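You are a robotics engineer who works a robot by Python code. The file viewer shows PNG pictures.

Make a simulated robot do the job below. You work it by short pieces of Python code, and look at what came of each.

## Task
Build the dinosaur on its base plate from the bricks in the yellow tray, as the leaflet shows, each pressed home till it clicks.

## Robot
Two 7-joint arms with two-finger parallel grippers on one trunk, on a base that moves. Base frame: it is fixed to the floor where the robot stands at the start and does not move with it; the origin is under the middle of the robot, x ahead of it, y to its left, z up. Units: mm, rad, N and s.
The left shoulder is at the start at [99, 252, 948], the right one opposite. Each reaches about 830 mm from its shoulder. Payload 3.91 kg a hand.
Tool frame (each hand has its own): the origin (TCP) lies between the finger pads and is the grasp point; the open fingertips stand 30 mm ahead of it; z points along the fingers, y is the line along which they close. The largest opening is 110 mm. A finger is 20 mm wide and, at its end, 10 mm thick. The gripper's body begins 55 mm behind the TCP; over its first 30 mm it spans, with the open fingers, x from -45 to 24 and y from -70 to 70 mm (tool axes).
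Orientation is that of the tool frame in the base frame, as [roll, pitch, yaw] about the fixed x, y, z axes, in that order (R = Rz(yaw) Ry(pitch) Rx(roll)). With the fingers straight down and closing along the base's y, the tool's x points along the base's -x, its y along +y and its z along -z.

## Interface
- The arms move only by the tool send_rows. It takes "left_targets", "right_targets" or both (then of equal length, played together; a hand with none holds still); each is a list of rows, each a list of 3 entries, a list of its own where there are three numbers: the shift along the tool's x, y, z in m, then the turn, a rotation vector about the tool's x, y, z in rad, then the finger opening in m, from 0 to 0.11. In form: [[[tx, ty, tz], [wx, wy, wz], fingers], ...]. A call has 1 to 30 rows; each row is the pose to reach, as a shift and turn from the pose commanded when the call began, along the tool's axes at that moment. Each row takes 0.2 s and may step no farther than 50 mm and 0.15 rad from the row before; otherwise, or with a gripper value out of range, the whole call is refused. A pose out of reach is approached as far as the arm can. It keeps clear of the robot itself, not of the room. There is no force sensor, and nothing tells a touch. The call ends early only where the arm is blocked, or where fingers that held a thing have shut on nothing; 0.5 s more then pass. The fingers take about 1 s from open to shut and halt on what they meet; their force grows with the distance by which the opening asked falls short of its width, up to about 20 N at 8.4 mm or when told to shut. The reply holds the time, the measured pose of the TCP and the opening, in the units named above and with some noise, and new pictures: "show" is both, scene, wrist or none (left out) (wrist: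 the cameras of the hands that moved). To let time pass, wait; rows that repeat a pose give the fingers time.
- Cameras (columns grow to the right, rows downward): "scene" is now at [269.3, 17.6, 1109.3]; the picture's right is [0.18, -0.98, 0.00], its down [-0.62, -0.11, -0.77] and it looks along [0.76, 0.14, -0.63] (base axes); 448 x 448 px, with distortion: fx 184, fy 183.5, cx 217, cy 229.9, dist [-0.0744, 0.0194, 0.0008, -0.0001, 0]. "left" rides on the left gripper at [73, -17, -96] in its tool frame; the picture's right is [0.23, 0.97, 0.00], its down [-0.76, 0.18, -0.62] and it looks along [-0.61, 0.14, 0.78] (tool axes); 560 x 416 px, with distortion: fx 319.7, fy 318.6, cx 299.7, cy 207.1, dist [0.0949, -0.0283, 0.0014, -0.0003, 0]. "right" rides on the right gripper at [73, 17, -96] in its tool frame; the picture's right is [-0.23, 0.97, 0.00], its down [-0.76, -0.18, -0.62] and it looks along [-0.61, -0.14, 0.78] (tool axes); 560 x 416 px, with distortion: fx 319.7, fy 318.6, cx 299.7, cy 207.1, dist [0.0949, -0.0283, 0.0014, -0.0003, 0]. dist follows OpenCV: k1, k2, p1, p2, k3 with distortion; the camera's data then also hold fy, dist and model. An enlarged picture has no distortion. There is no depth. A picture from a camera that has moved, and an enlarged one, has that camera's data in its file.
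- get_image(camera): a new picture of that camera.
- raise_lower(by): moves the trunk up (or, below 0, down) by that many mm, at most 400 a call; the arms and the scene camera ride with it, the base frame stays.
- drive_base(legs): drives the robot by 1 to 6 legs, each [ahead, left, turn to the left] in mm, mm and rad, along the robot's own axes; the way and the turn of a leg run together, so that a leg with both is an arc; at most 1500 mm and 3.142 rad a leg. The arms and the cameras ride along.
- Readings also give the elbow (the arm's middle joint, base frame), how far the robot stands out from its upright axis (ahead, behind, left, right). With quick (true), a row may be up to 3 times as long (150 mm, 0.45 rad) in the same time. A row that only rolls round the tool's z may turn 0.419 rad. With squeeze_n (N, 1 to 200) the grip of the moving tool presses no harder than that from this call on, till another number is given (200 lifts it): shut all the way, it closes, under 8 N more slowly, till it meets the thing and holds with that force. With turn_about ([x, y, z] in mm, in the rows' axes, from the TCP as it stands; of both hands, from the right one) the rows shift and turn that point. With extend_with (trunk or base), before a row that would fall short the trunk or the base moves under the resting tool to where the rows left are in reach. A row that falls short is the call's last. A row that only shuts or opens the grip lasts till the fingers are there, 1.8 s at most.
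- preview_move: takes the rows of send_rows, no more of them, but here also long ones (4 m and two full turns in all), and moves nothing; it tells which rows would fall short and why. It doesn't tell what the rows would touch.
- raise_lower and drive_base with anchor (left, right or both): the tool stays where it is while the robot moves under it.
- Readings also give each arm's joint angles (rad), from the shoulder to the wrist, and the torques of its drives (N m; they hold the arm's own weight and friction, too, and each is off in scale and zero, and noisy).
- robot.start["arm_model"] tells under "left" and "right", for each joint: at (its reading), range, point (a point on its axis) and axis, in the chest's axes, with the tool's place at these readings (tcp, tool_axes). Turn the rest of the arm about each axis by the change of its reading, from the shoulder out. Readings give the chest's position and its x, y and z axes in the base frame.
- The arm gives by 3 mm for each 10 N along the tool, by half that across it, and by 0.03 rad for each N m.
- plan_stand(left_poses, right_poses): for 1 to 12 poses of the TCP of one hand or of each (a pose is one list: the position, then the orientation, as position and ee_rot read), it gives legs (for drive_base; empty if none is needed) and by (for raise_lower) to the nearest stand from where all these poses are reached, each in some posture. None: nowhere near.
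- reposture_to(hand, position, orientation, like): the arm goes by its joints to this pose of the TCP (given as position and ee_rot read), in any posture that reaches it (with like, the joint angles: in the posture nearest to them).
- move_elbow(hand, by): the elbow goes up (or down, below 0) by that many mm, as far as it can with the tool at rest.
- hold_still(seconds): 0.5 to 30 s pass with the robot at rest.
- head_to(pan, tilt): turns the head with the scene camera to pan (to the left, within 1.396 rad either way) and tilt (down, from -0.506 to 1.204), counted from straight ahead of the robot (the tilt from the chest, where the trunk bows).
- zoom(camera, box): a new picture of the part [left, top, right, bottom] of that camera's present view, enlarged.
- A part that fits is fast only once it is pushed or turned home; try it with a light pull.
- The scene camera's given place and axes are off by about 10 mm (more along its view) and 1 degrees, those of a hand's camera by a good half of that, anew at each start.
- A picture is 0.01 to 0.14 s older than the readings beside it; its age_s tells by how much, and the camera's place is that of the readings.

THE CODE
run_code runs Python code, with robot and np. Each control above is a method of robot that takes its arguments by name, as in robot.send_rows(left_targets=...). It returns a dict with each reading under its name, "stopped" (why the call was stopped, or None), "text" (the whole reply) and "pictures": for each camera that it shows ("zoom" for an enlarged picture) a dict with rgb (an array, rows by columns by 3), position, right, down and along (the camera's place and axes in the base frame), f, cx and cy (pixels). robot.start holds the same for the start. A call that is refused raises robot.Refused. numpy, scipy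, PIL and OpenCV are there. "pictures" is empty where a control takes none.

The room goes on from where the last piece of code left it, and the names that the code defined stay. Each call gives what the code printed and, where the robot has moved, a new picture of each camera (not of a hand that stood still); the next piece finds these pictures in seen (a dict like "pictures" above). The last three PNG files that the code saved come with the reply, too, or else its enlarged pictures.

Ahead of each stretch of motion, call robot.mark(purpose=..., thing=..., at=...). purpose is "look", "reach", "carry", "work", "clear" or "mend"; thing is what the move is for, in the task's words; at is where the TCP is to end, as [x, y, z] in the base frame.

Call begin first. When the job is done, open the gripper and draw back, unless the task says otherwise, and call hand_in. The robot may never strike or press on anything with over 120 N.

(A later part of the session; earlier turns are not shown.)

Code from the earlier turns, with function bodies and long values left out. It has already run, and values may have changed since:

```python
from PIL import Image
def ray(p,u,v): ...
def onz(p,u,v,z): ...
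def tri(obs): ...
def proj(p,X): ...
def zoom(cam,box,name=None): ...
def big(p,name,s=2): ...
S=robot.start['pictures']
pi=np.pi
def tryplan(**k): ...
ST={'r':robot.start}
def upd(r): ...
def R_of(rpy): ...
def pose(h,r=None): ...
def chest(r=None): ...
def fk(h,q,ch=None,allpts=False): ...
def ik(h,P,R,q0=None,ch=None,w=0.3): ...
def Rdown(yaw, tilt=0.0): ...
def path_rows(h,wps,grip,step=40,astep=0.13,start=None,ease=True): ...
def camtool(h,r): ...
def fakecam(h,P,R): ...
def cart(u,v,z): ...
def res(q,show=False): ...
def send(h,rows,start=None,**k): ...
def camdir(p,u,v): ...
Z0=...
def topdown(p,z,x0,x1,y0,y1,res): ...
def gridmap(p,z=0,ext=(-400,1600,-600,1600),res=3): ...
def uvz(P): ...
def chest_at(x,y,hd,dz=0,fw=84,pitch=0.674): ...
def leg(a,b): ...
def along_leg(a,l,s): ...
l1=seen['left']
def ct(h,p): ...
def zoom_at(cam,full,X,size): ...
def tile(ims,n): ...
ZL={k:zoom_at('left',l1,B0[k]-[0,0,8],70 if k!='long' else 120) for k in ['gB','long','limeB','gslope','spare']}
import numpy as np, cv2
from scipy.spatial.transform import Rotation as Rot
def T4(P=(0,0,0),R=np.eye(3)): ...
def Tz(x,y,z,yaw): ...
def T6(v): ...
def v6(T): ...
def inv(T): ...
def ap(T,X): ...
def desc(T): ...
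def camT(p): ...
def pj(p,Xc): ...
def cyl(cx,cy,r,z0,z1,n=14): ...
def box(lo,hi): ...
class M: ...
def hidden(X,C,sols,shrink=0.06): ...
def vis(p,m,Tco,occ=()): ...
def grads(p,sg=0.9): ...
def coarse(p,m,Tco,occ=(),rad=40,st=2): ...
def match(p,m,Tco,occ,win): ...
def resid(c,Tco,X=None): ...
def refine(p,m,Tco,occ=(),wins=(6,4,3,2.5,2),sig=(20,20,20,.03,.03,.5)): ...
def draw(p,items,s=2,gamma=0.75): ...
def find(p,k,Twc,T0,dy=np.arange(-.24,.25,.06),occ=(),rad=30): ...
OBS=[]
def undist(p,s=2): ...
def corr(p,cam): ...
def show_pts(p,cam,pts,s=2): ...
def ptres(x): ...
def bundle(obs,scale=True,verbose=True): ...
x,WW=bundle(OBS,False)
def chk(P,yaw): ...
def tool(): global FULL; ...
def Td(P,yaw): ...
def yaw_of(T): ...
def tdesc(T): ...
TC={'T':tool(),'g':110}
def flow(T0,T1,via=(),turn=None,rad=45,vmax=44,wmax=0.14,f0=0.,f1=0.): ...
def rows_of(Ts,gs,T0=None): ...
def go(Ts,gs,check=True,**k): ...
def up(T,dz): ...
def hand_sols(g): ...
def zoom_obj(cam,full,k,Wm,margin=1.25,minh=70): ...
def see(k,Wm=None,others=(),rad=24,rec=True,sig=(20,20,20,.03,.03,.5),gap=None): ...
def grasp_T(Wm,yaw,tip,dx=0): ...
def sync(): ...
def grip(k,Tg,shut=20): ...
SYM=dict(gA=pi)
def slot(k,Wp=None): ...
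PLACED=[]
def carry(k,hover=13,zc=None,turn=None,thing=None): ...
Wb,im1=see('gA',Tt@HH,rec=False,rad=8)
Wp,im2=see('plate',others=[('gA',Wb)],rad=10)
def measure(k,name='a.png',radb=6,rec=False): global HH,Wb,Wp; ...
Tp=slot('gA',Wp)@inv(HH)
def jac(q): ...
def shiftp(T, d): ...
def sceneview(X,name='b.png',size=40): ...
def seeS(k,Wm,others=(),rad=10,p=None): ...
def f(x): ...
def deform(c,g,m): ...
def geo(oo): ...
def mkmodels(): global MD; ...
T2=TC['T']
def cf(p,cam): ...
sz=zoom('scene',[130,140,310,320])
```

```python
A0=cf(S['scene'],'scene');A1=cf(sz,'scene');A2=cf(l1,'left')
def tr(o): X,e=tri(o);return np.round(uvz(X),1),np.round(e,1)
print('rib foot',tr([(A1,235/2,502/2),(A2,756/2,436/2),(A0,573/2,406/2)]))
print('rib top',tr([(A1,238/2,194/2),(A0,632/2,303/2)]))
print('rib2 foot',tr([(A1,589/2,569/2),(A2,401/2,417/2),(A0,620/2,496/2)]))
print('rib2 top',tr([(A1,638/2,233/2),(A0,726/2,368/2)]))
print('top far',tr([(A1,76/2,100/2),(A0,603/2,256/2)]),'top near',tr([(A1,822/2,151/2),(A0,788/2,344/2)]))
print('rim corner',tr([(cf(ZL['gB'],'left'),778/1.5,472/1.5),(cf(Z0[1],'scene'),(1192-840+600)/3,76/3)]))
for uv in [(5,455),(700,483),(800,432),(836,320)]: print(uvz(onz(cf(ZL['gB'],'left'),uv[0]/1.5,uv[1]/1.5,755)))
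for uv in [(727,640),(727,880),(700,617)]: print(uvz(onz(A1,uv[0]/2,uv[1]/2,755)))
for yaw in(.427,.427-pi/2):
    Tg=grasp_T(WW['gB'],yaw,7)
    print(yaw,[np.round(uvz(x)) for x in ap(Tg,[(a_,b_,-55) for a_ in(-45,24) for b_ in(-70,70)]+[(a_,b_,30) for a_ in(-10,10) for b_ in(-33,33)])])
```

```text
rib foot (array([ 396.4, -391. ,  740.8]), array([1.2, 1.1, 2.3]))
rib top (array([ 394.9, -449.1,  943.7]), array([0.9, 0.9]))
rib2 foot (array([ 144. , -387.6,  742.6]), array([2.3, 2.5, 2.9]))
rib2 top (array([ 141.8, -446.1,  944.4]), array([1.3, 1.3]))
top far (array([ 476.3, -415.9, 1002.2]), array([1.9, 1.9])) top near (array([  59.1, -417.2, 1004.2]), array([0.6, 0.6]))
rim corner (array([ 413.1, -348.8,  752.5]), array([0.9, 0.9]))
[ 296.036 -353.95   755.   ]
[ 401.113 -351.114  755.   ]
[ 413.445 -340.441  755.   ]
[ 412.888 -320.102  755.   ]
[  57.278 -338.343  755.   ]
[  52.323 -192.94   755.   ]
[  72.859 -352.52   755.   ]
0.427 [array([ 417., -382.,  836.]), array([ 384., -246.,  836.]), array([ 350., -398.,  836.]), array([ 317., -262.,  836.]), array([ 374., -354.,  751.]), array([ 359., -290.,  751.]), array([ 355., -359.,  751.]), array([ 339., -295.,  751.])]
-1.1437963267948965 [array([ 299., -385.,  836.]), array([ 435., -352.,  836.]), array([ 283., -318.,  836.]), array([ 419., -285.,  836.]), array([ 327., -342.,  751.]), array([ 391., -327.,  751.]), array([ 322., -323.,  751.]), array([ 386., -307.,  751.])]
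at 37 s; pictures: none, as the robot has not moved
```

```python
def release(k,thing,down=3.3,g=46):
    T=up(TC['T'],-down);robot.mark(purpose='clear',thing=thing,at=T[:3,3].tolist())
    go([T,T],[TC['g'],g]);PLACED.append(k)
    Wp_,im1=see('plate',others=[(o,slot(o)) for o in PLACED],rad=12,rec=False)
    Wb_,im2=see(k,slot(k,Wp_),others=[(o,slot(o,Wp_)) for o in PLACED if o!=k],rad=6,rec=False)
    print(' SEAT',desc(inv(slot(k,Wp_))@Wb_));return im2
def reach(k,yaw,tip,thing,g=46,turn=None,dx=0,lift=55,hov=32):
    Tg=grasp_T(WW[k],yaw,tip,dx);robot.mark(purpose='reach',thing=thing,at=Tg[:3,3].tolist())
    T0=TC['T'];Th=up(Tg,hov);zc=T0[2,3]+lift
    Ts=flow(T0,Th,via=[np.r_[T0[:2,3],zc],np.r_[Th[:2,3],max(Th[2,3]+30,zc-25)]],f0=30,f1=10,turn=turn)
    go(Ts,np.interp(np.arange(len(Ts)),[2,len(Ts)-3],[TC['g'],g]))
    Wn,im=see(k,rad=30);return Wn,im
im0=release('gA','green 2x2 brick')
Wn,im=reach('gB',.427-pi/2,7,'second green 2x2 brick')
Image.fromarray(np.hstack([im0,im])).save('a.png')
a=seeS('plate',WW['plate'],[('gA',slot('gA'))],6)
```

```text
t 38.1 rows 2 at [1134.581   26.595  781.421    0.026    3.317    4.745] act-cmd [-0.134 -2.013 -0.288 -0.002  3.248  0.02 ] gap 45.6
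 see plate [1117.727   26.083  738.704   -0.       0.004    0.026] (741, 766, 0.18) d [ 1.199 -1.994 -0.816]
 see gA [1133.935   26.555  744.98     0.002   -0.002    0.027] (341, 361, 0.18) d [0.188 0.057 0.143]
 SEAT [ 0.189  0.052  0.144  0.002 -0.006  0.001]
t 40.9 rows 12 at [891.356 -78.463 813.15   -1.142   1.687  -1.092] act-cmd [-0.288 -1.058  0.298  0.002  1.687 -1.092] gap 45.6
 see gB [890.409 -77.082 744.6    -0.003   0.001   0.427] (302, 361, 0.27) d [-1.235  0.322  0.748]
 scene plate [1117.63    28.092  739.6      0.004   -0.001    0.027] (1462, 1518, 0.3)
at 41 s; pictures: scene, left, a.png
```

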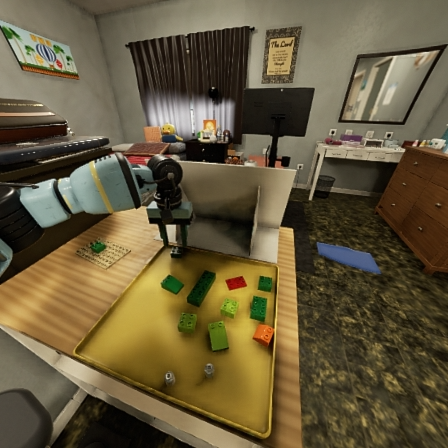

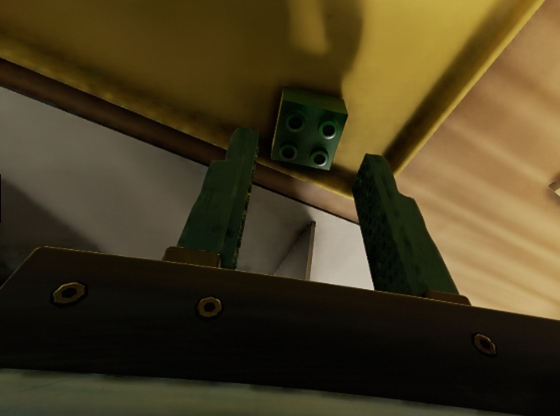

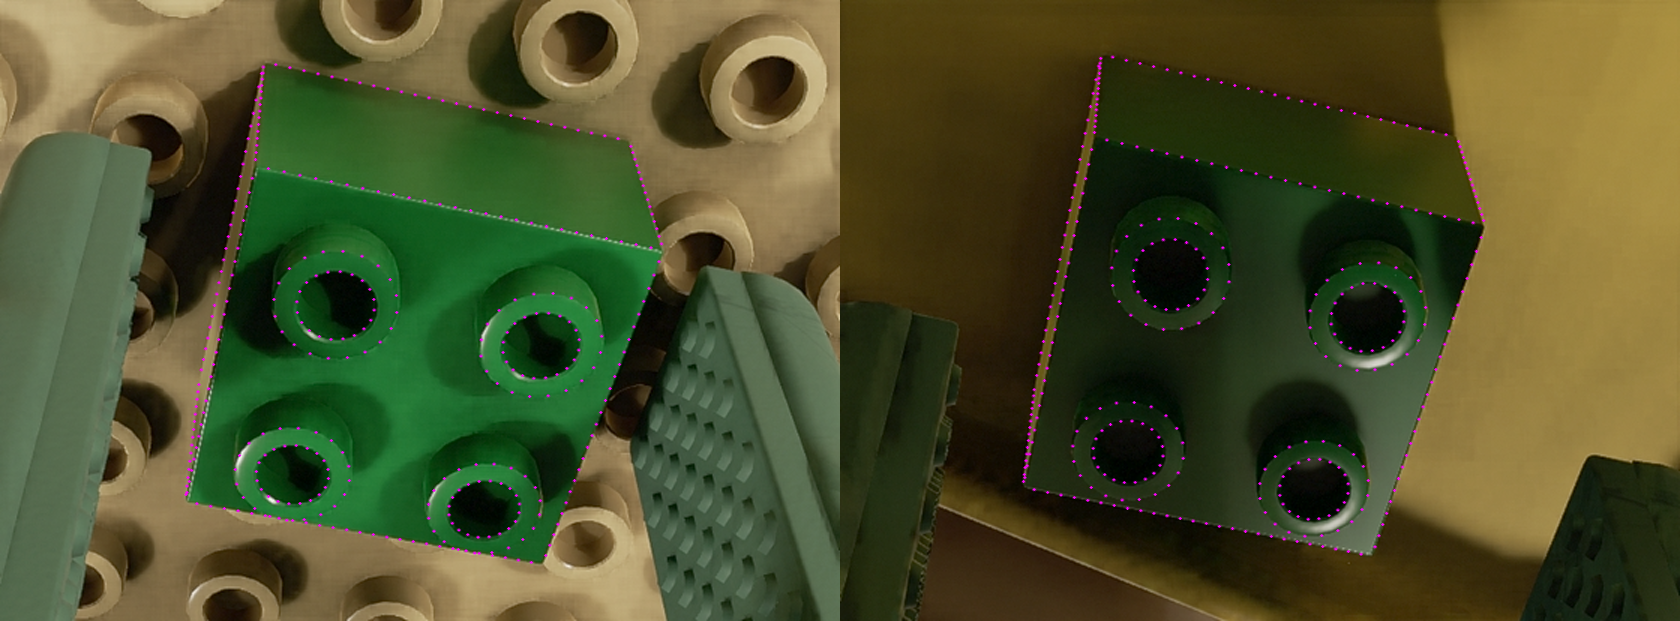

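```python
def flat(Wm): return Tz(*Wm[:3,3],desc(Wm)[5])
def plate_by_scene():
    a=seeS('plate',WW['plate'],[(o,slot(o)) for o in PLACED],6);WW['plate']=flat(a['Twc']@a['T'])
def grasp_now(Wn,dyaw,tip,dx=0): return Td(ap(flat(Wn),[dx,0,tip+30]),desc(Wn)[5]+dyaw)
plate_by_scene()
HH,im=grip('gB',grasp_now(Wn,-pi/2,7));Image.fromarray(im).save('b.png')
SYM['gB']=-pi/2;print(tdesc(slot('gB')@inv(HH)))
assert abs(yaw_of(slot('gB')@inv(HH)))<.2 and 28<ST['r']['left_finger_gap']<32
r=carry('gB',hover=10,thing='second green 2x2 brick');E=measure('gB')
```

```text
scene plate [1117.625   28.093  739.602    0.004   -0.001    0.027] (1460, 1518, 0.3)
t 42.7 rows 6 at [892.235 -76.621 780.848  -1.149   3.674  -1.446] act-cmd [ 1.826  0.461 -0.752 -0.005  3.674 -1.446] gap 30.8
 see gB [892.452 -77.005 744.483  -0.001  -0.003   0.422] (221, 281, 0.33) d [0.808 0.4   0.631]
 in hand [-0.539 -0.061 36.363] [-0.004 -0.     1.571]
[1069.238   26.869  782.167    0.027   -0.545    3.738]
t 45.5 rows 12 at [1068.316   24.259  790.292    0.031   -5.91     5.497] act-cmd [-0.922 -2.609 -1.875  0.004 -5.365  1.759] gap 30.7
 see gB [1068.885   24.     753.532    0.001    0.008    1.601] (246, 279, 0.24) d [ 0.229  0.    -0.396]
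 slip [-0.005 -0.229 -0.395 -0.001  0.003 -0.001]
 see plate [1118.262   26.788  738.737    0.001    0.002    0.028] (524, 543, 0.18) d [ 0.637 -1.305 -0.865]
 ERR [-1.364  1.465  8.5   -0.001  0.009  0.002] torq [10.96, -0.93, 8.48, 0.04, -0.09, -0.18, -0.04]
at 46 s; pictures: scene, left, b.png, a.png
```

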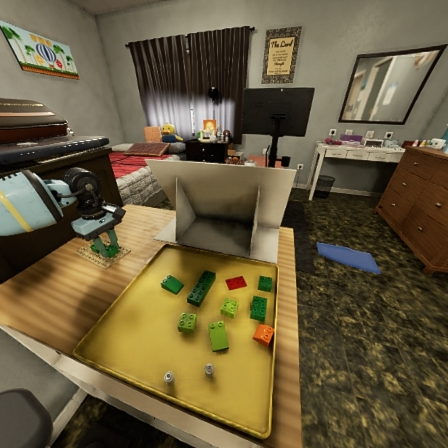

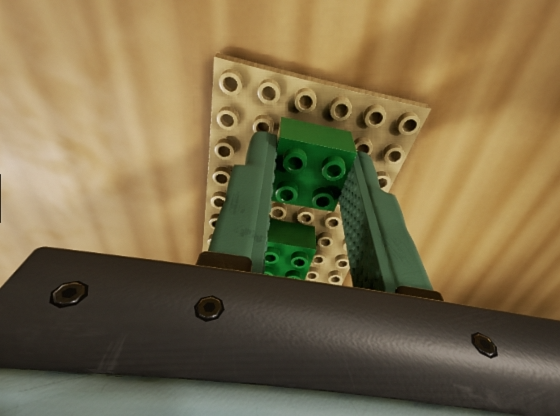

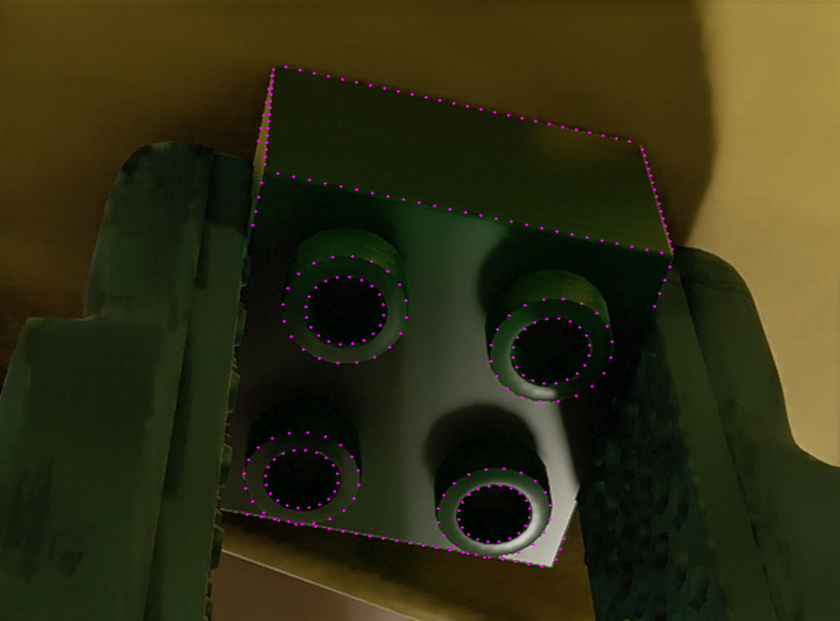

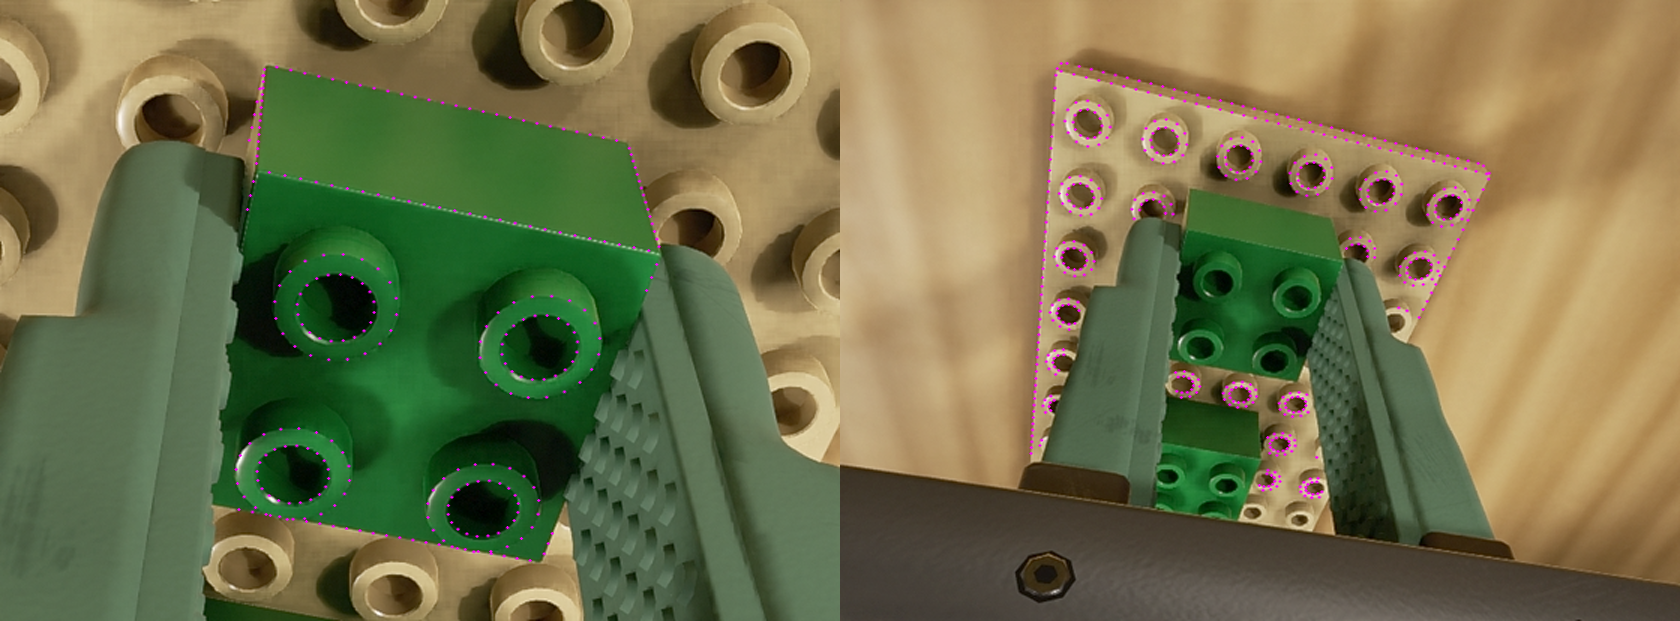

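```python
def perr(k):
    R=Wp[:3,:3];Sl=slot(k,Wp);return np.r_[R.T@(Wb-Sl)[:3,3],R.T@Rot.from_matrix(Wb[:3,:3]@Sl[:3,:3].T).as_rotvec()]
def measure(k,name='a.png',radb=6,rec=False,sig=(20,20,20,.03,.03,.5)):
    global HH,Wp,Wb,LB,LP
    Tt=tool();oth=[(o,slot(o)) for o in PLACED]
    Wb,im1=see(k,Tt@HH,others=oth,rec=False,rad=radb,sig=sig);LB=see.last;H2=inv(Tt)@Wb;print(' slip',desc(inv(HH)@H2));HH=H2
    Wp,im2=see('plate',others=[(k,Wb)]+oth,rad=12,rec=rec);LP=see.last
    e=perr(k);print(' ERR',e,'torq',ST['r']['left_joint torques'])
    Image.fromarray(np.hstack([im1,im2])).save(name);return e
BIAS=np.array([.15,.03,0])
def land(k,e,zend=2.8,tilt=0.5):
    sync();T=TC['T'];c=(T@HH)[:3,3];rv=WW['plate'][:3,:3]@(-e[3:]*[tilt,tilt,1])
    T=T4(c)@T4(R=Rot.from_rotvec(rv).as_matrix())@T4(-c)@T
    d=BIAS-e[:3];zs=[(e[2]+5.5)/2,5.3,zend] if e[2]>6.5 else [max(e[2],4.6),zend]
    go([shiftp(T,d+[0,0,z]) for z in zs],TC['g'])
e=perr('gB');print(e);land('gB',e);e=measure('gB')
```

```text
[-1.465 -1.364  8.5   -0.009 -0.001  0.002]
t 46.3 rows 3 at [1069.534   25.642  787.489    0.027   -5.733    6.992] act-cmd [-0.378  0.114  2.896 -0.001 -4.449  0.978] gap 30.7
 see gB [1070.024   25.355  750.764    0.002    0.009    1.596] (253, 280, 0.21) d [-0.024 -0.032  0.035]
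 slip [-0.031  0.025  0.035 -0.001  0.002 -0.002]
 see plate [1118.802   25.103  739.996    0.002    0.004    0.026] (534, 552, 0.17) d [ 1.176 -2.99   0.394]
 ERR [-0.797  1.535  4.372 -0.011 -0.002 -0.   ] torq [9.91, -1.15, 7.59, -0.37, -0.11, -0.22, -0.03]
at 46 s; pictures: scene, left, a.png
```

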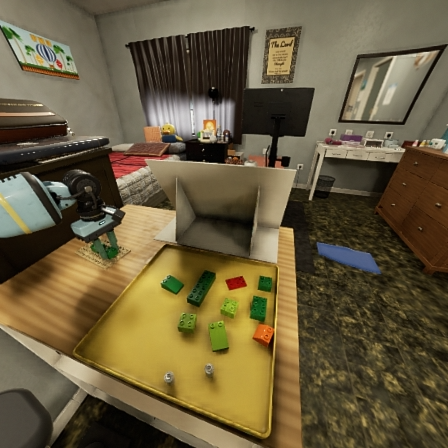

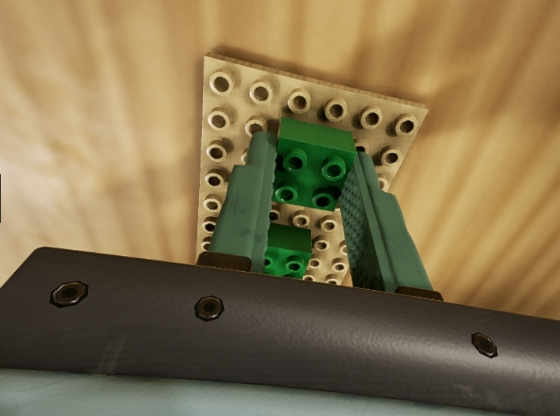

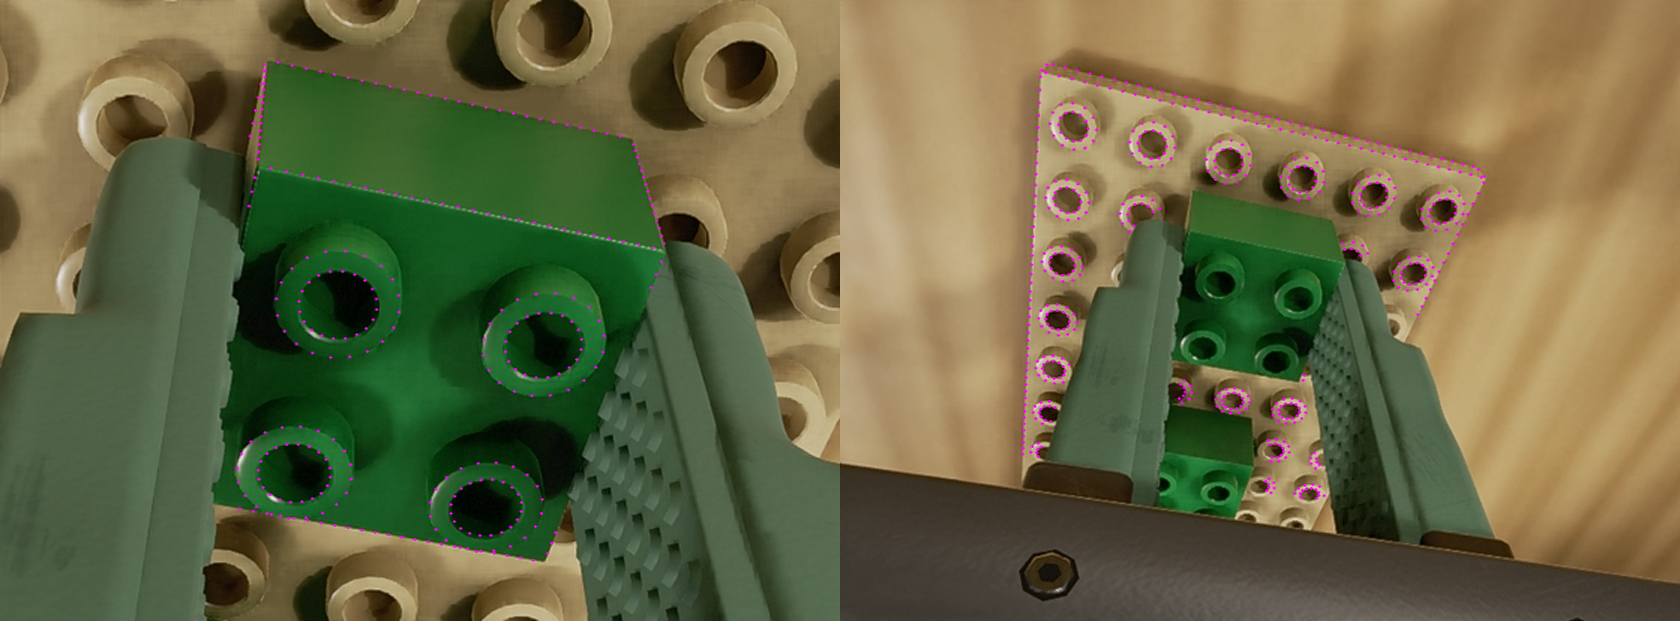

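```python
def nudge(e,ease=1.5,down=0.):
    T=TC['T'];d=(BIAS-e[:3])*[1,1,0]
    go([shiftp(T,d*.5+[0,0,ease]),shiftp(T,d+[0,0,ease*.8]),shiftp(T,d+[0,0,-down])],TC['g'])
nudge(e);e=measure('gB')
```

```text
t 47.1 rows 3 at [1069.697   26.29   786.252    0.029   -7.579    7.029] act-cmd [-1.202  2.241  1.658  0.    -6.295  1.015] gap 30.7
 see gB [1070.19    25.949  749.524    0.002    0.011    1.599] (253, 280, 0.21) d [ 0.004  0.013 -0.003]
 slip [ 0.013 -0.004 -0.002 -0.    -0.     0.001]
 see plate [1117.932   26.54   738.943    0.001    0.005    0.027] (548, 561, 0.17) d [ 0.307 -1.554 -0.659]
 ERR [ 0.212  0.735  4.162 -0.012 -0.003  0.   ] torq [10.2, -0.99, 7.67, 0.19, 0.01, -0.08, 0.01]
at 47 s; pictures: scene, a.png
```

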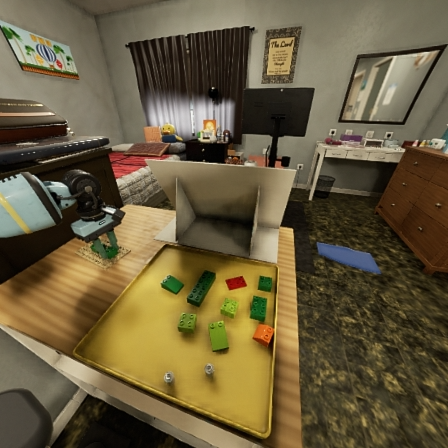

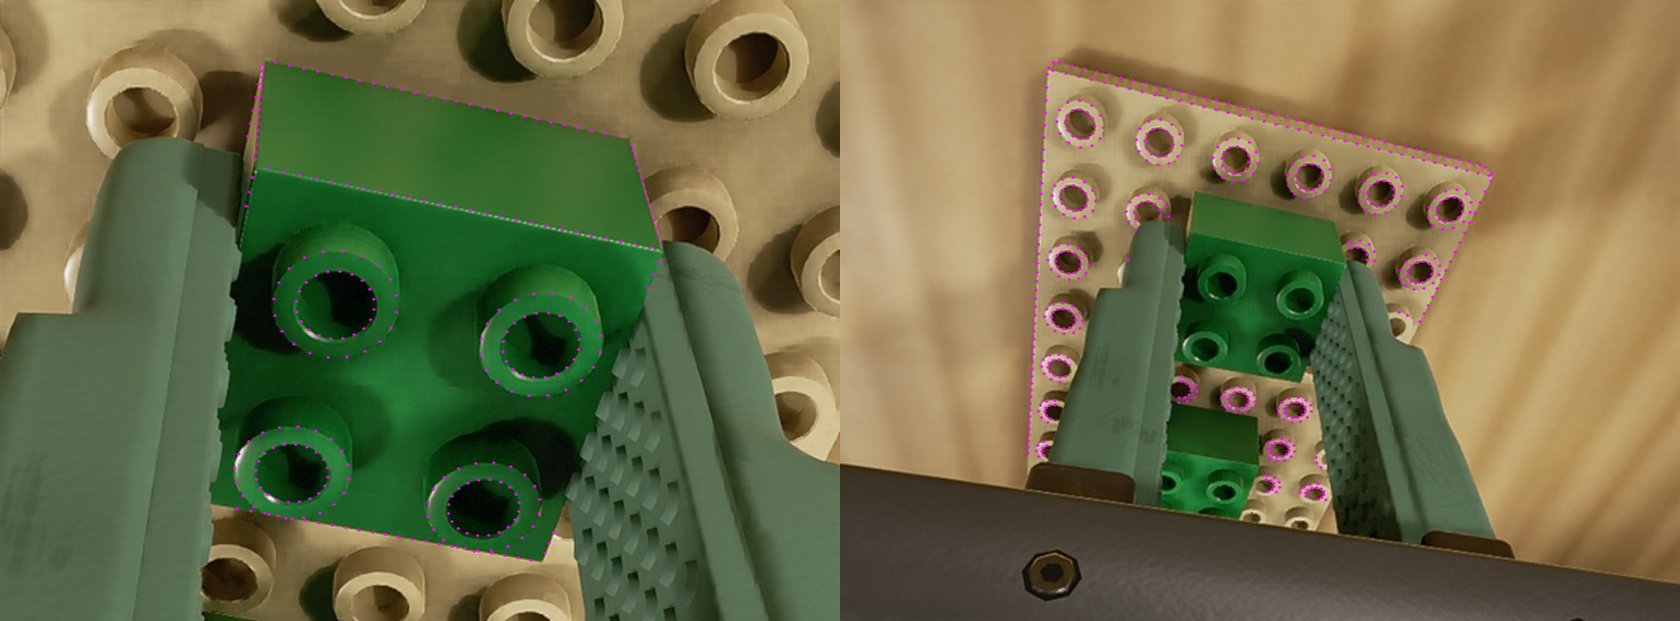

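```python
T=TC['T'];go([shiftp(T,[0,-.7,.6]),shiftp(T,[0,-1.1,0])],20);e=measure('gB')
def press(k,e,thing,over=8.5,pull=2.2,pre=1.0):
    # the command now stands `pre` mm below the brick's place
    T=shiftp(TC['T'],[0,0,pre-e[2]]);robot.mark(purpose='work',thing='press home: '+thing,at=T[:3,3].tolist())
    z0=e[2]-pre;go([up(T,z) for z in (z0-2.5,(z0-2.5-over)/2,-over+.5,-over)],TC['g'])
    e1=measure(k,'b.png',sig=SIG);zp=Wp[2,3]
    if e1[2]>1.0: print('NOT HOME');return e1
    robot.mark(purpose='work',thing='light pull on '+thing,at=up(T,pull)[:3,3].tolist())
    go([up(T,z) for z in (-over/2,0,pull)],TC['g'])
    e2=measure(k,sig=SIG);a=seeS('plate',WW['plate'],[(o,slot(o)) for o in PLACED+[k]],8);print('plate rose',(a['Twc']@a['T'])[2,3]-WW['plate'][2,3],Wp[2,3]-zp)
    return e2
SIG=(20,20,20,.03,.03,.5)
if e[2]<3.9 and np.hypot(*(e[:2]-BIAS[:2]))<.55: e=press('gB',e,'second green 2x2 brick')
```

```text
t 47.8 rows 2 at [1069.275   26.324  786.31     0.029   -5.92     5.251] act-cmd [-1.654  3.376  1.717  0.    -4.635 -0.763] gap 30.7
 see gB [1069.824   26.041  749.589    0.       0.009    1.598] (255, 280, 0.21) d [-0.01  -0.004  0.006]
 slip [-0.004  0.01   0.006  0.    -0.     0.   ]
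 see plate [1117.576   27.43   739.974    0.001    0.002    0.029] (528, 543, 0.18) d [-0.05  -0.664  0.372]
 ERR [ 0.21  -0.011  3.324 -0.011 -0.002 -0.001] torq [10.46, -1.56, 8.06, 0.82, 0.02, -0.05, 0.02]
t 48.9 rows 4 at [1069.44    26.099  782.399    0.028   -4.256    5.844] act-cmd [-1.488  3.15   8.629 -0.001 -2.971 -0.17 ] gap 30.7
 see gB [1069.958   25.893  745.796   -0.       0.005    1.597] (259, 280, 0.2) d [-0.01   0.018  0.119]
 slip [ 0.017  0.009  0.119 -0.001 -0.003 -0.   ]
 see plate [1117.752   27.338  739.283    0.002    0.004    0.028] (514, 528, 0.16) d [ 0.127 -0.755 -0.32 ]
 ERR [ 0.161 -0.1    0.136 -0.007 -0.004 -0.002] torq [4.97, -1.75, 2.97, 0.26, 0.03, -0.53, 0.07]
t 49.9 rows 3 at [1070.84    25.051  785.118    0.027   -0.256    8.02 ] act-cmd [-0.089  2.102  0.648 -0.002  1.029  2.006] gap 30.7
 see gB [1071.287   24.986  748.513    0.001    0.001    1.597] (257, 280, 0.21) d [ 0.009 -0.005 -0.001]
 slip [-0.005 -0.009 -0.001 -0.    -0.     0.   ]
 see plate [1119.063   26.401  741.955    0.003    0.005    0.028] (510, 524, 0.15) d [ 1.437 -1.693  2.353]
 ERR [ 0.173 -0.075  0.133 -0.003 -0.003 -0.002] torq [12.08, -1.43, 8.61, 0.18, -0.14, -0.12, 0.04]
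 scene plate [1117.952   27.908  742.37     0.005   -0.       0.028] (971, 1028, 0.25)
plate rose 2.767278770807252 2.672234557031743
at 50 s; pictures: scene, b.png, a.png
```

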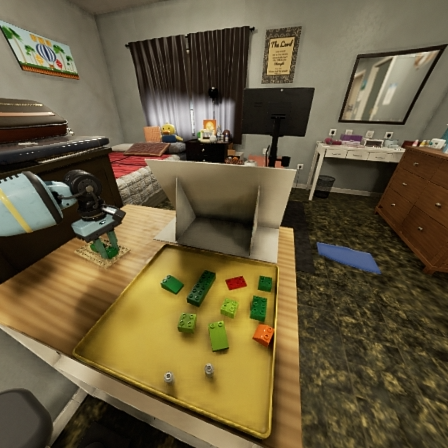

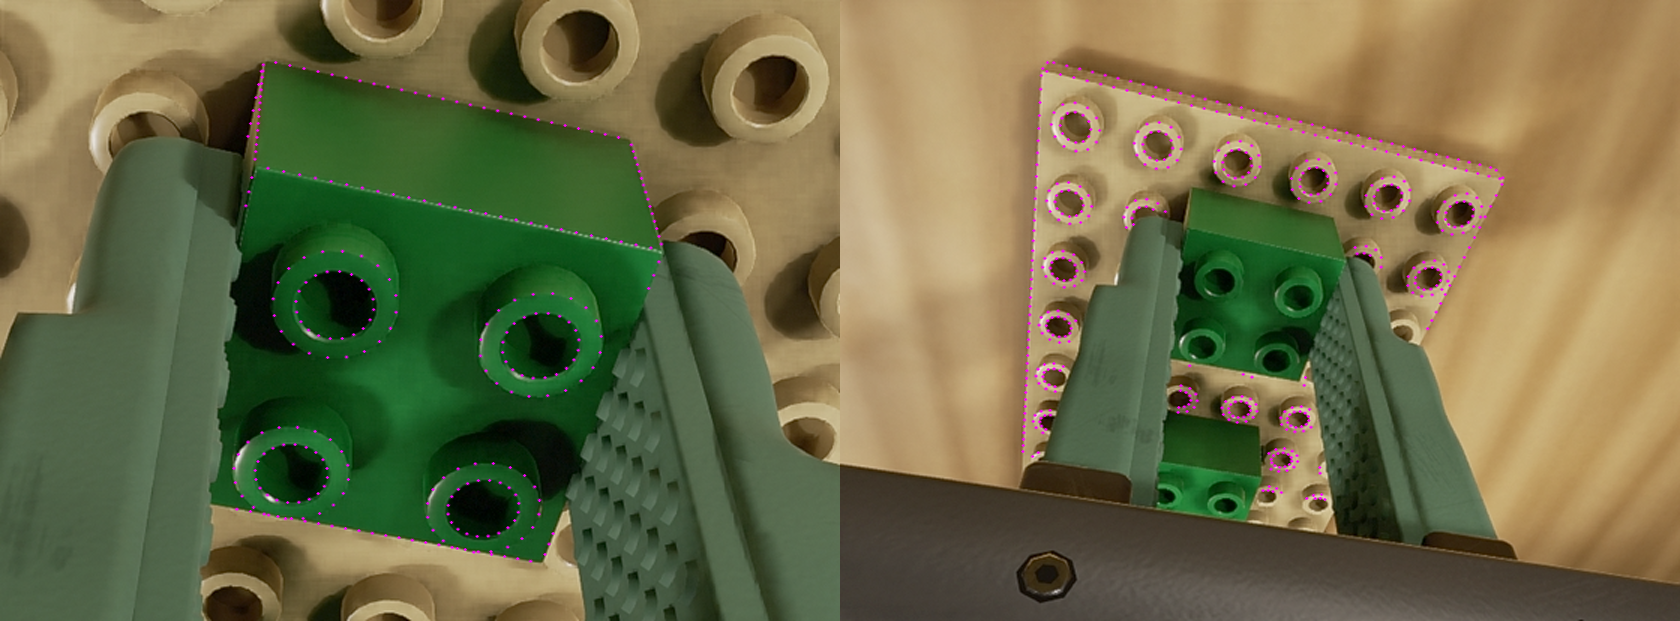

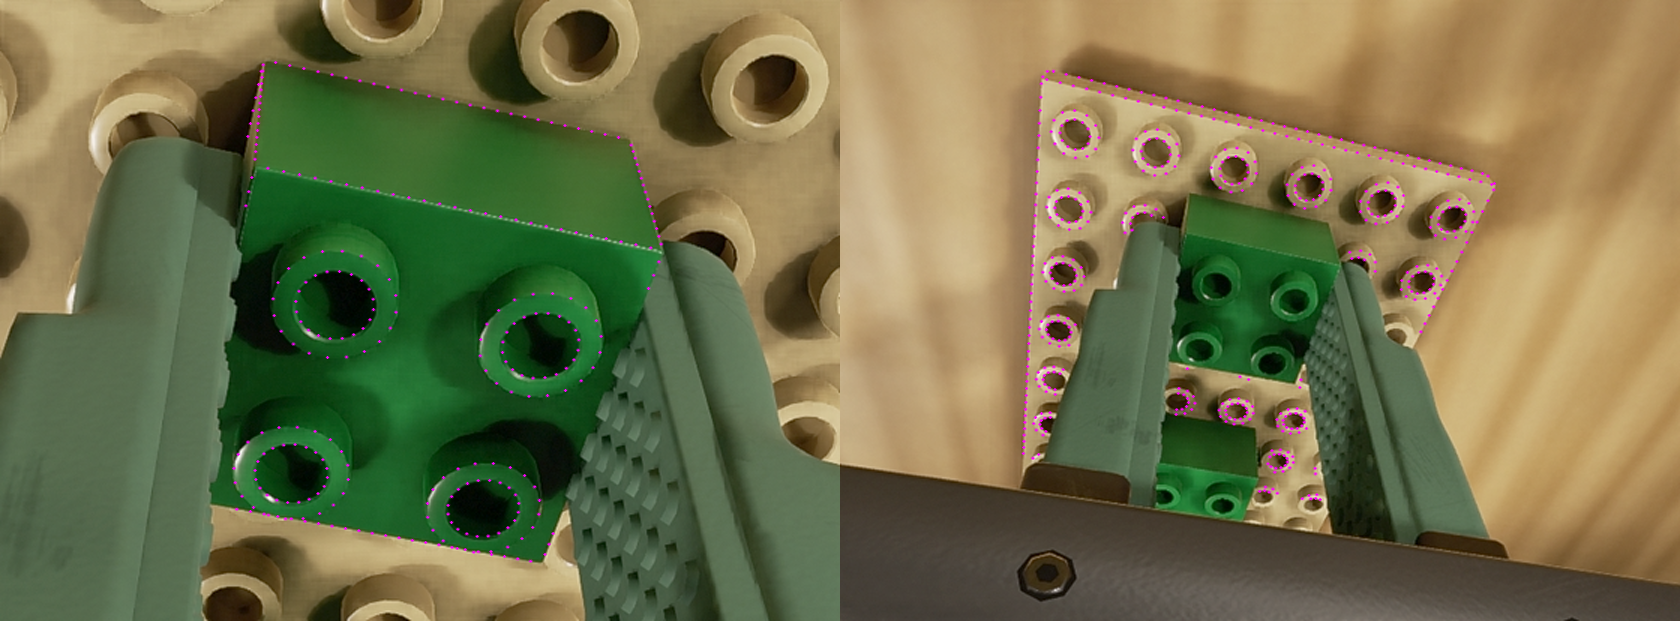

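```python
im0=release('gB','second green 2x2 brick',down=3.1);sync()
Wn,im=reach('long',desc(WW['long'])[5]-pi,4,'green 2x6 brick',lift=60)
Image.fromarray(np.hstack([im0,im])).save('a.png');plate_by_scene()
```

```text
t 50.6 rows 2 at [1071.459   25.061  782.583    0.028   -0.369    5.687] act-cmd [ 0.53   2.112  1.213 -0.001  0.916 -0.327] gap 45.5
 see plate [1119.642   26.418  739.272    0.001    0.002    0.027] (510, 546, 0.19) d [ 2.016 -1.676 -0.331]
 see gB [1071.816   25.076  745.691   -0.002   -0.001    1.598] (336, 361, 0.19) d [ 0.145 -0.018  0.136]
 SEAT [-0.022 -0.144  0.137 -0.003 -0.    -0.   ]
t 54.0 rows 15 at [750.607   0.402 811.431  -1.493   0.661   0.964] act-cmd [-1.394  2.363  1.579 -0.006  0.661  0.964] gap 45.5
 see long [753.331  -1.633 744.635  -0.037  -0.003   1.659] (732, 834, 0.36) d [1.331 0.327 0.783]
 scene plate [1118.13    27.807  739.518    0.004   -0.001    0.028] (1272, 1316, 0.29)
at 54 s; pictures: scene, left, a.png
```

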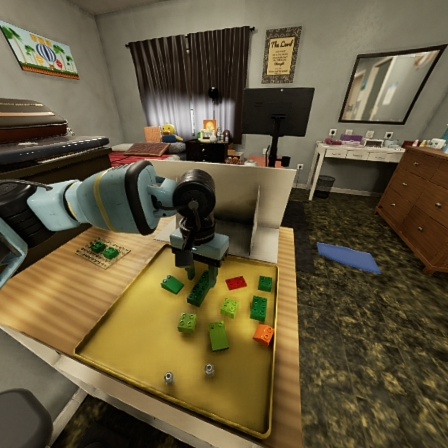

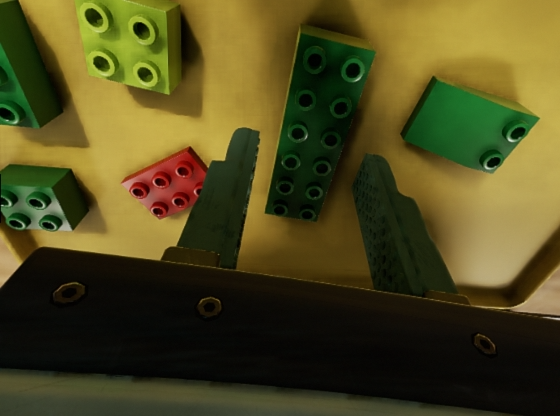

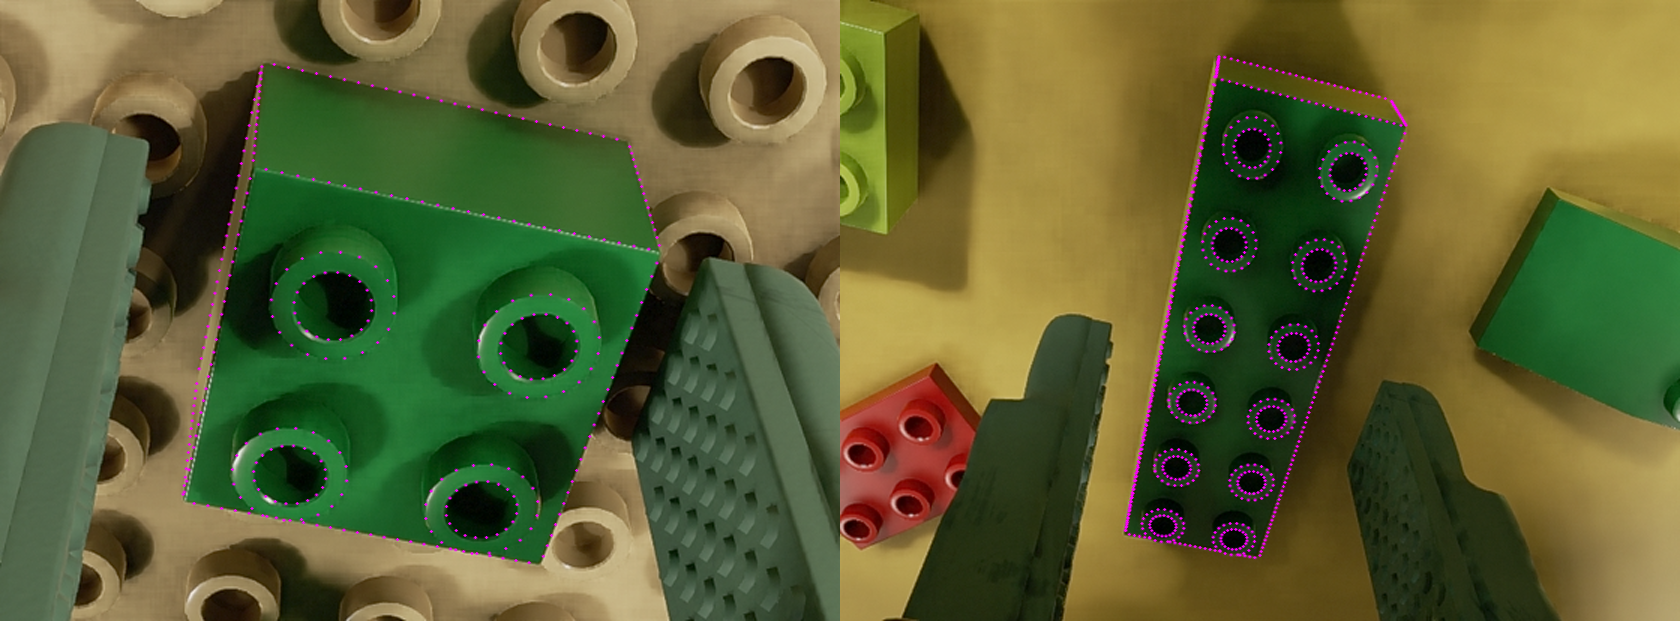

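```python
LOCK=(20,20,20,1e-5,1e-5,.5)
OBS.pop()
Wn,im=see('long',flat(Wn),rad=0,sig=LOCK);Wn,im=see('long',Wn,rad=0,sig=LOCK,rec=False)
for k in('limeB','gslope'): see(k,sig=LOCK,rad=20)
def grip(k,Tg,Wn,shut=20,**kw):
    sync();Ts=flow(TC['T'],Tg,via=[up(Tg,22)[:3,3]],vmax=16,rad=5)
    r=go(Ts+[Tg],[TC['g']]*len(Ts)+[shut],**kw)
    Wn,im=see(k,flat(Wn),rec=False,sig=LOCK);Hh=inv(see.last['Tt'])@Wn;print(' in hand',Hh[:3,3],desc(T4(R=Rdown(0))@Hh)[3:])
    Image.fromarray(im).save('b.png');return Hh
HH=grip('long',grasp_now(Wn,-pi,4),Wn)
print(tdesc(slot('long')@inv(HH)))
assert abs(yaw_of(slot('long')@inv(HH)))<.2 and 28<ST['r']['left_finger_gap']<32
r=carry('long',hover=10,thing='green 2x6 brick');e=measure('long')
```

```text
see long [752.537  -1.789 744.543  -0.     -0.      1.656] (795, 834, 0.19) d [-0.795 -0.156 -0.092]
 see long [752.546  -1.794 744.531  -0.     -0.      1.656] (806, 834, 0.21) d [ 0.009 -0.005 -0.012]
 see limeB [668.527  18.43  744.204   0.     -0.      0.071] (292, 307, 0.33) d [0.635 0.063 0.352]
 see gslope [824.067  26.766 744.865   0.      0.      0.003] (259, 324, 0.22) d [0.443 0.198 1.013]
t 55.8 rows 6 at [752.593  -3.458 777.319  -1.486   0.334   2.47 ] act-cmd [ 0.047 -1.664 -1.212 -0.     0.334  2.47 ] gap 31.1
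 see long [752.311  -2.333 744.192   0.     -0.      1.657] (658, 683, 0.21) d [-0.235 -0.539 -0.339]
 in hand [ 1.127 -0.105 33.128] [-0.002  0.001 -3.14 ]
[1103.276   27.573  798.045    0.027   -2.447    0.478]
t 59.3 rows 15 at [1101.318   29.381  809.69     0.03    -3.412   -4.902] act-cmd [-1.958  1.809  1.645  0.004 -0.965 -5.38 ] gap 31.1
 see long [1100.377   29.022  776.423    0.007    0.006   -3.11 ] (621, 682, 0.21) d [ 0.02  -0.107 -0.135]
 slip [-0.016  0.108 -0.135  0.005  0.    -0.001]
 see plate [1118.183   26.655  739.481    0.001    0.004    0.028] (563, 582, 0.21) d [ 0.053 -1.151 -0.037]
 ERR [-1.865  2.908 11.475 -0.008 -0.009  0.004] torq [11.42, -3.33, 8.21, 0.72, 0.03, -0.06, 0.03]
at 59 s; pictures: scene, left, b.png, a.png
```

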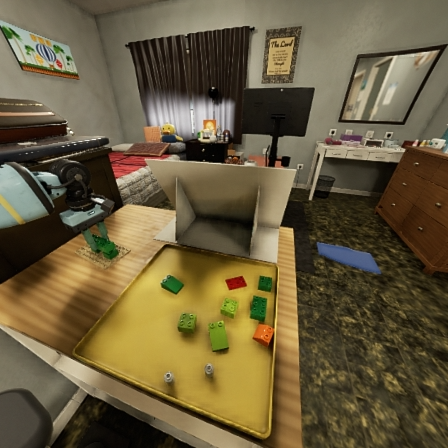

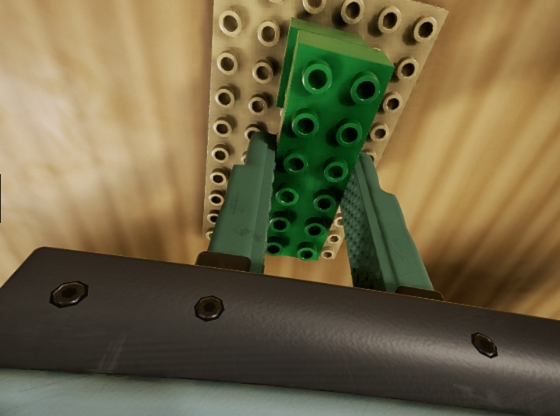

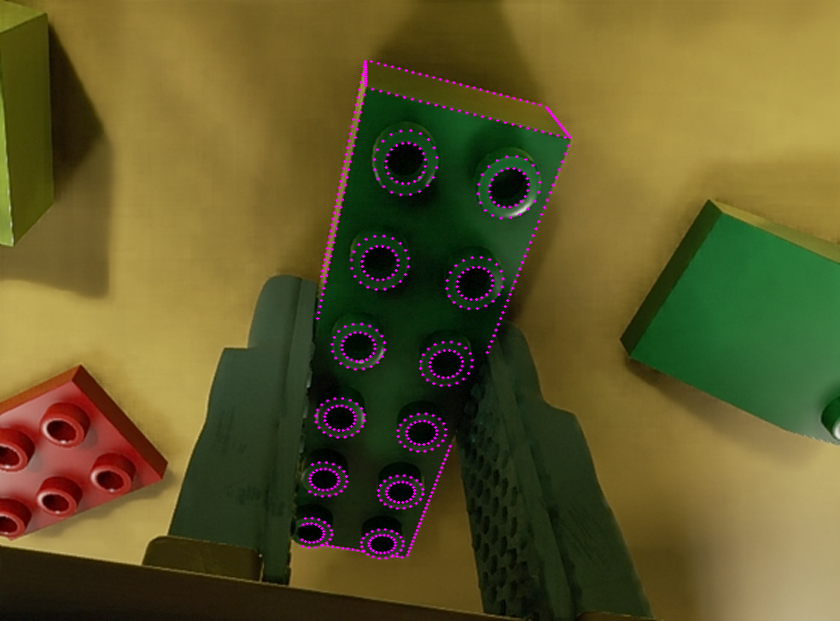

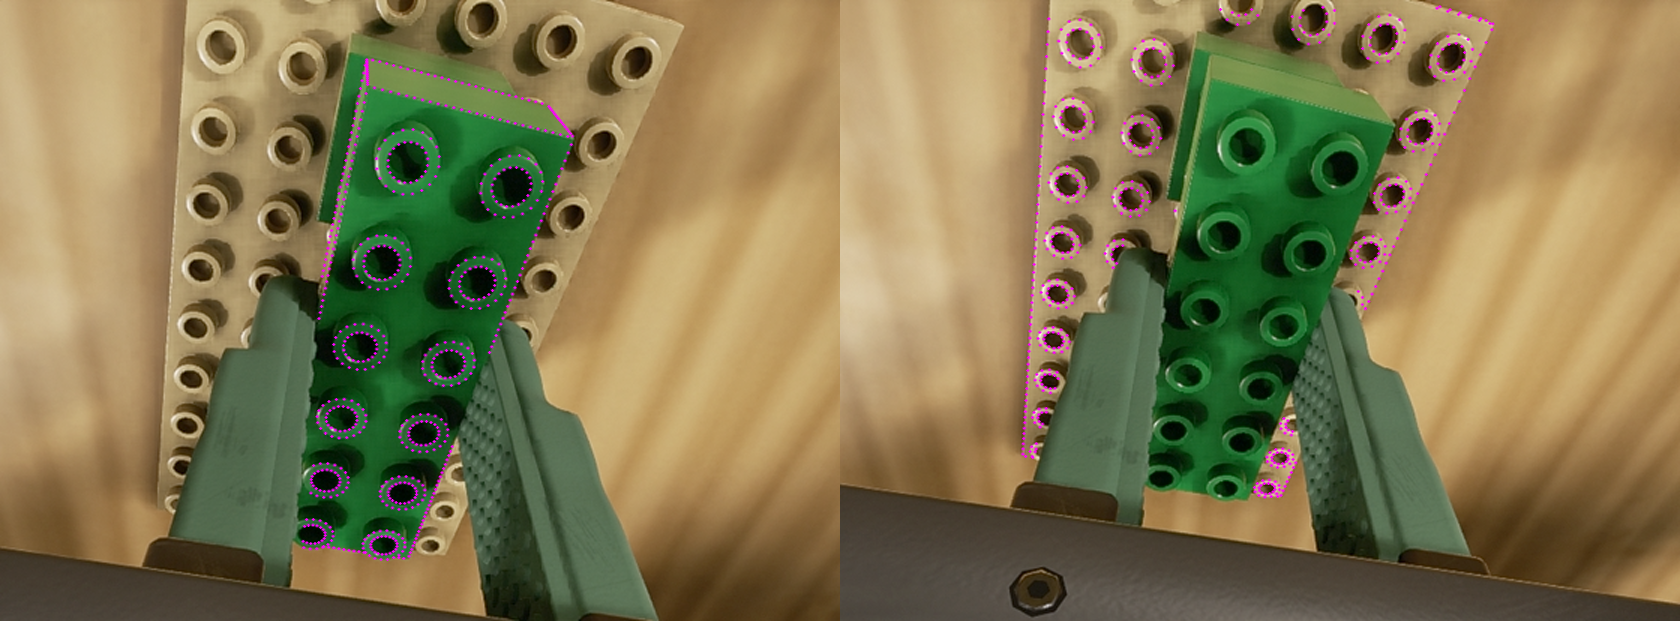

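```python
def step_to(k,e,zs,tilt=0.,yawg=1.):
    sync();T=TC['T'];c=(T@HH)[:3,3];rv=WW['plate'][:3,:3]@(-e[3:]*[tilt,tilt,yawg])
    T=T4(c)@T4(R=Rot.from_rotvec(rv).as_matrix())@T4(-c)@T
    go([shiftp(T,BIAS-e[:3]+[0,0,z]) for z in zs],TC['g'])
def caught(e): return e[2]<3.85 and np.hypot(*(e[:2]-BIAS[:2]))<.6
def settle(k,e,tilt=.7,yawg=1.):
    step_to(k,e,[(e[2]+2*6)/3,6],tilt,yawg);e=measure(k,sig=SIG)
    step_to(k,e,[min(e[2],5.3),2.7],0,yawg*(abs(e[5])>.003));e=measure(k,sig=SIG)
    for i in range(3):
        if caught(e): break
        T=TC['T'];d=(BIAS-e[:3])*[1,1,0];n=np.linalg.norm(d)
        if n<.35: go([shiftp(T,d+[0,0,-1])],TC['g'])
        else: d=d*(n+.3)/n;go([shiftp(T,d*.65+[0,0,.6]),shiftp(T,d)],TC['g'])
        e=measure(k,sig=SIG)
    return e
e=settle('long',e);print(caught(e))
```

```text
t 60.0 rows 2 at [1104.608   26.094  804.758    0.03     2.618   -1.484] act-cmd [ 0.976 -0.284  0.548  0.003  0.685 -3.131] gap 31.1
 see long [1103.462   26.011  771.554   -0.003    0.001   -3.112] (631, 681, 0.24) d [-0.091  0.074  0.062]
 slip [ 0.089 -0.077  0.062 -0.003 -0.002 -0.   ]
 see plate [1118.677   26.476  740.19    -0.001    0.002    0.028] (524, 538, 0.21) d [ 0.547 -1.33   0.672]
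 ERR [ 0.71  -0.065  5.93   0.004 -0.003  0.002] torq [11.17, -2.9, 8.26, -0.02, -0.07, -0.19, -0.03]
t 60.6 rows 2 at [1103.863   28.244  800.894    0.029    1.16    -0.986] act-cmd [-0.182  2.07  -0.634 -0.    -1.457  0.498] gap 31.1
 see long [1102.783   28.189  767.597   -0.004    0.002   -3.112] (635, 683, 0.24) d [ 0.082  0.077 -0.093]
 slip [-0.084 -0.074 -0.093 -0.002  0.002  0.   ]
 see plate [1118.546   28.779  738.693    0.001    0.003    0.031] (531, 554, 0.2) d [ 0.416  0.972 -0.825]
 ERR [ 0.146 -0.076  3.461  0.003 -0.005 -0.001] torq [9.47, -2.18, 6.93, 0.43, 0.09, 0.04, 0.05]
True
at 61 s; pictures: scene, left, a.png
```

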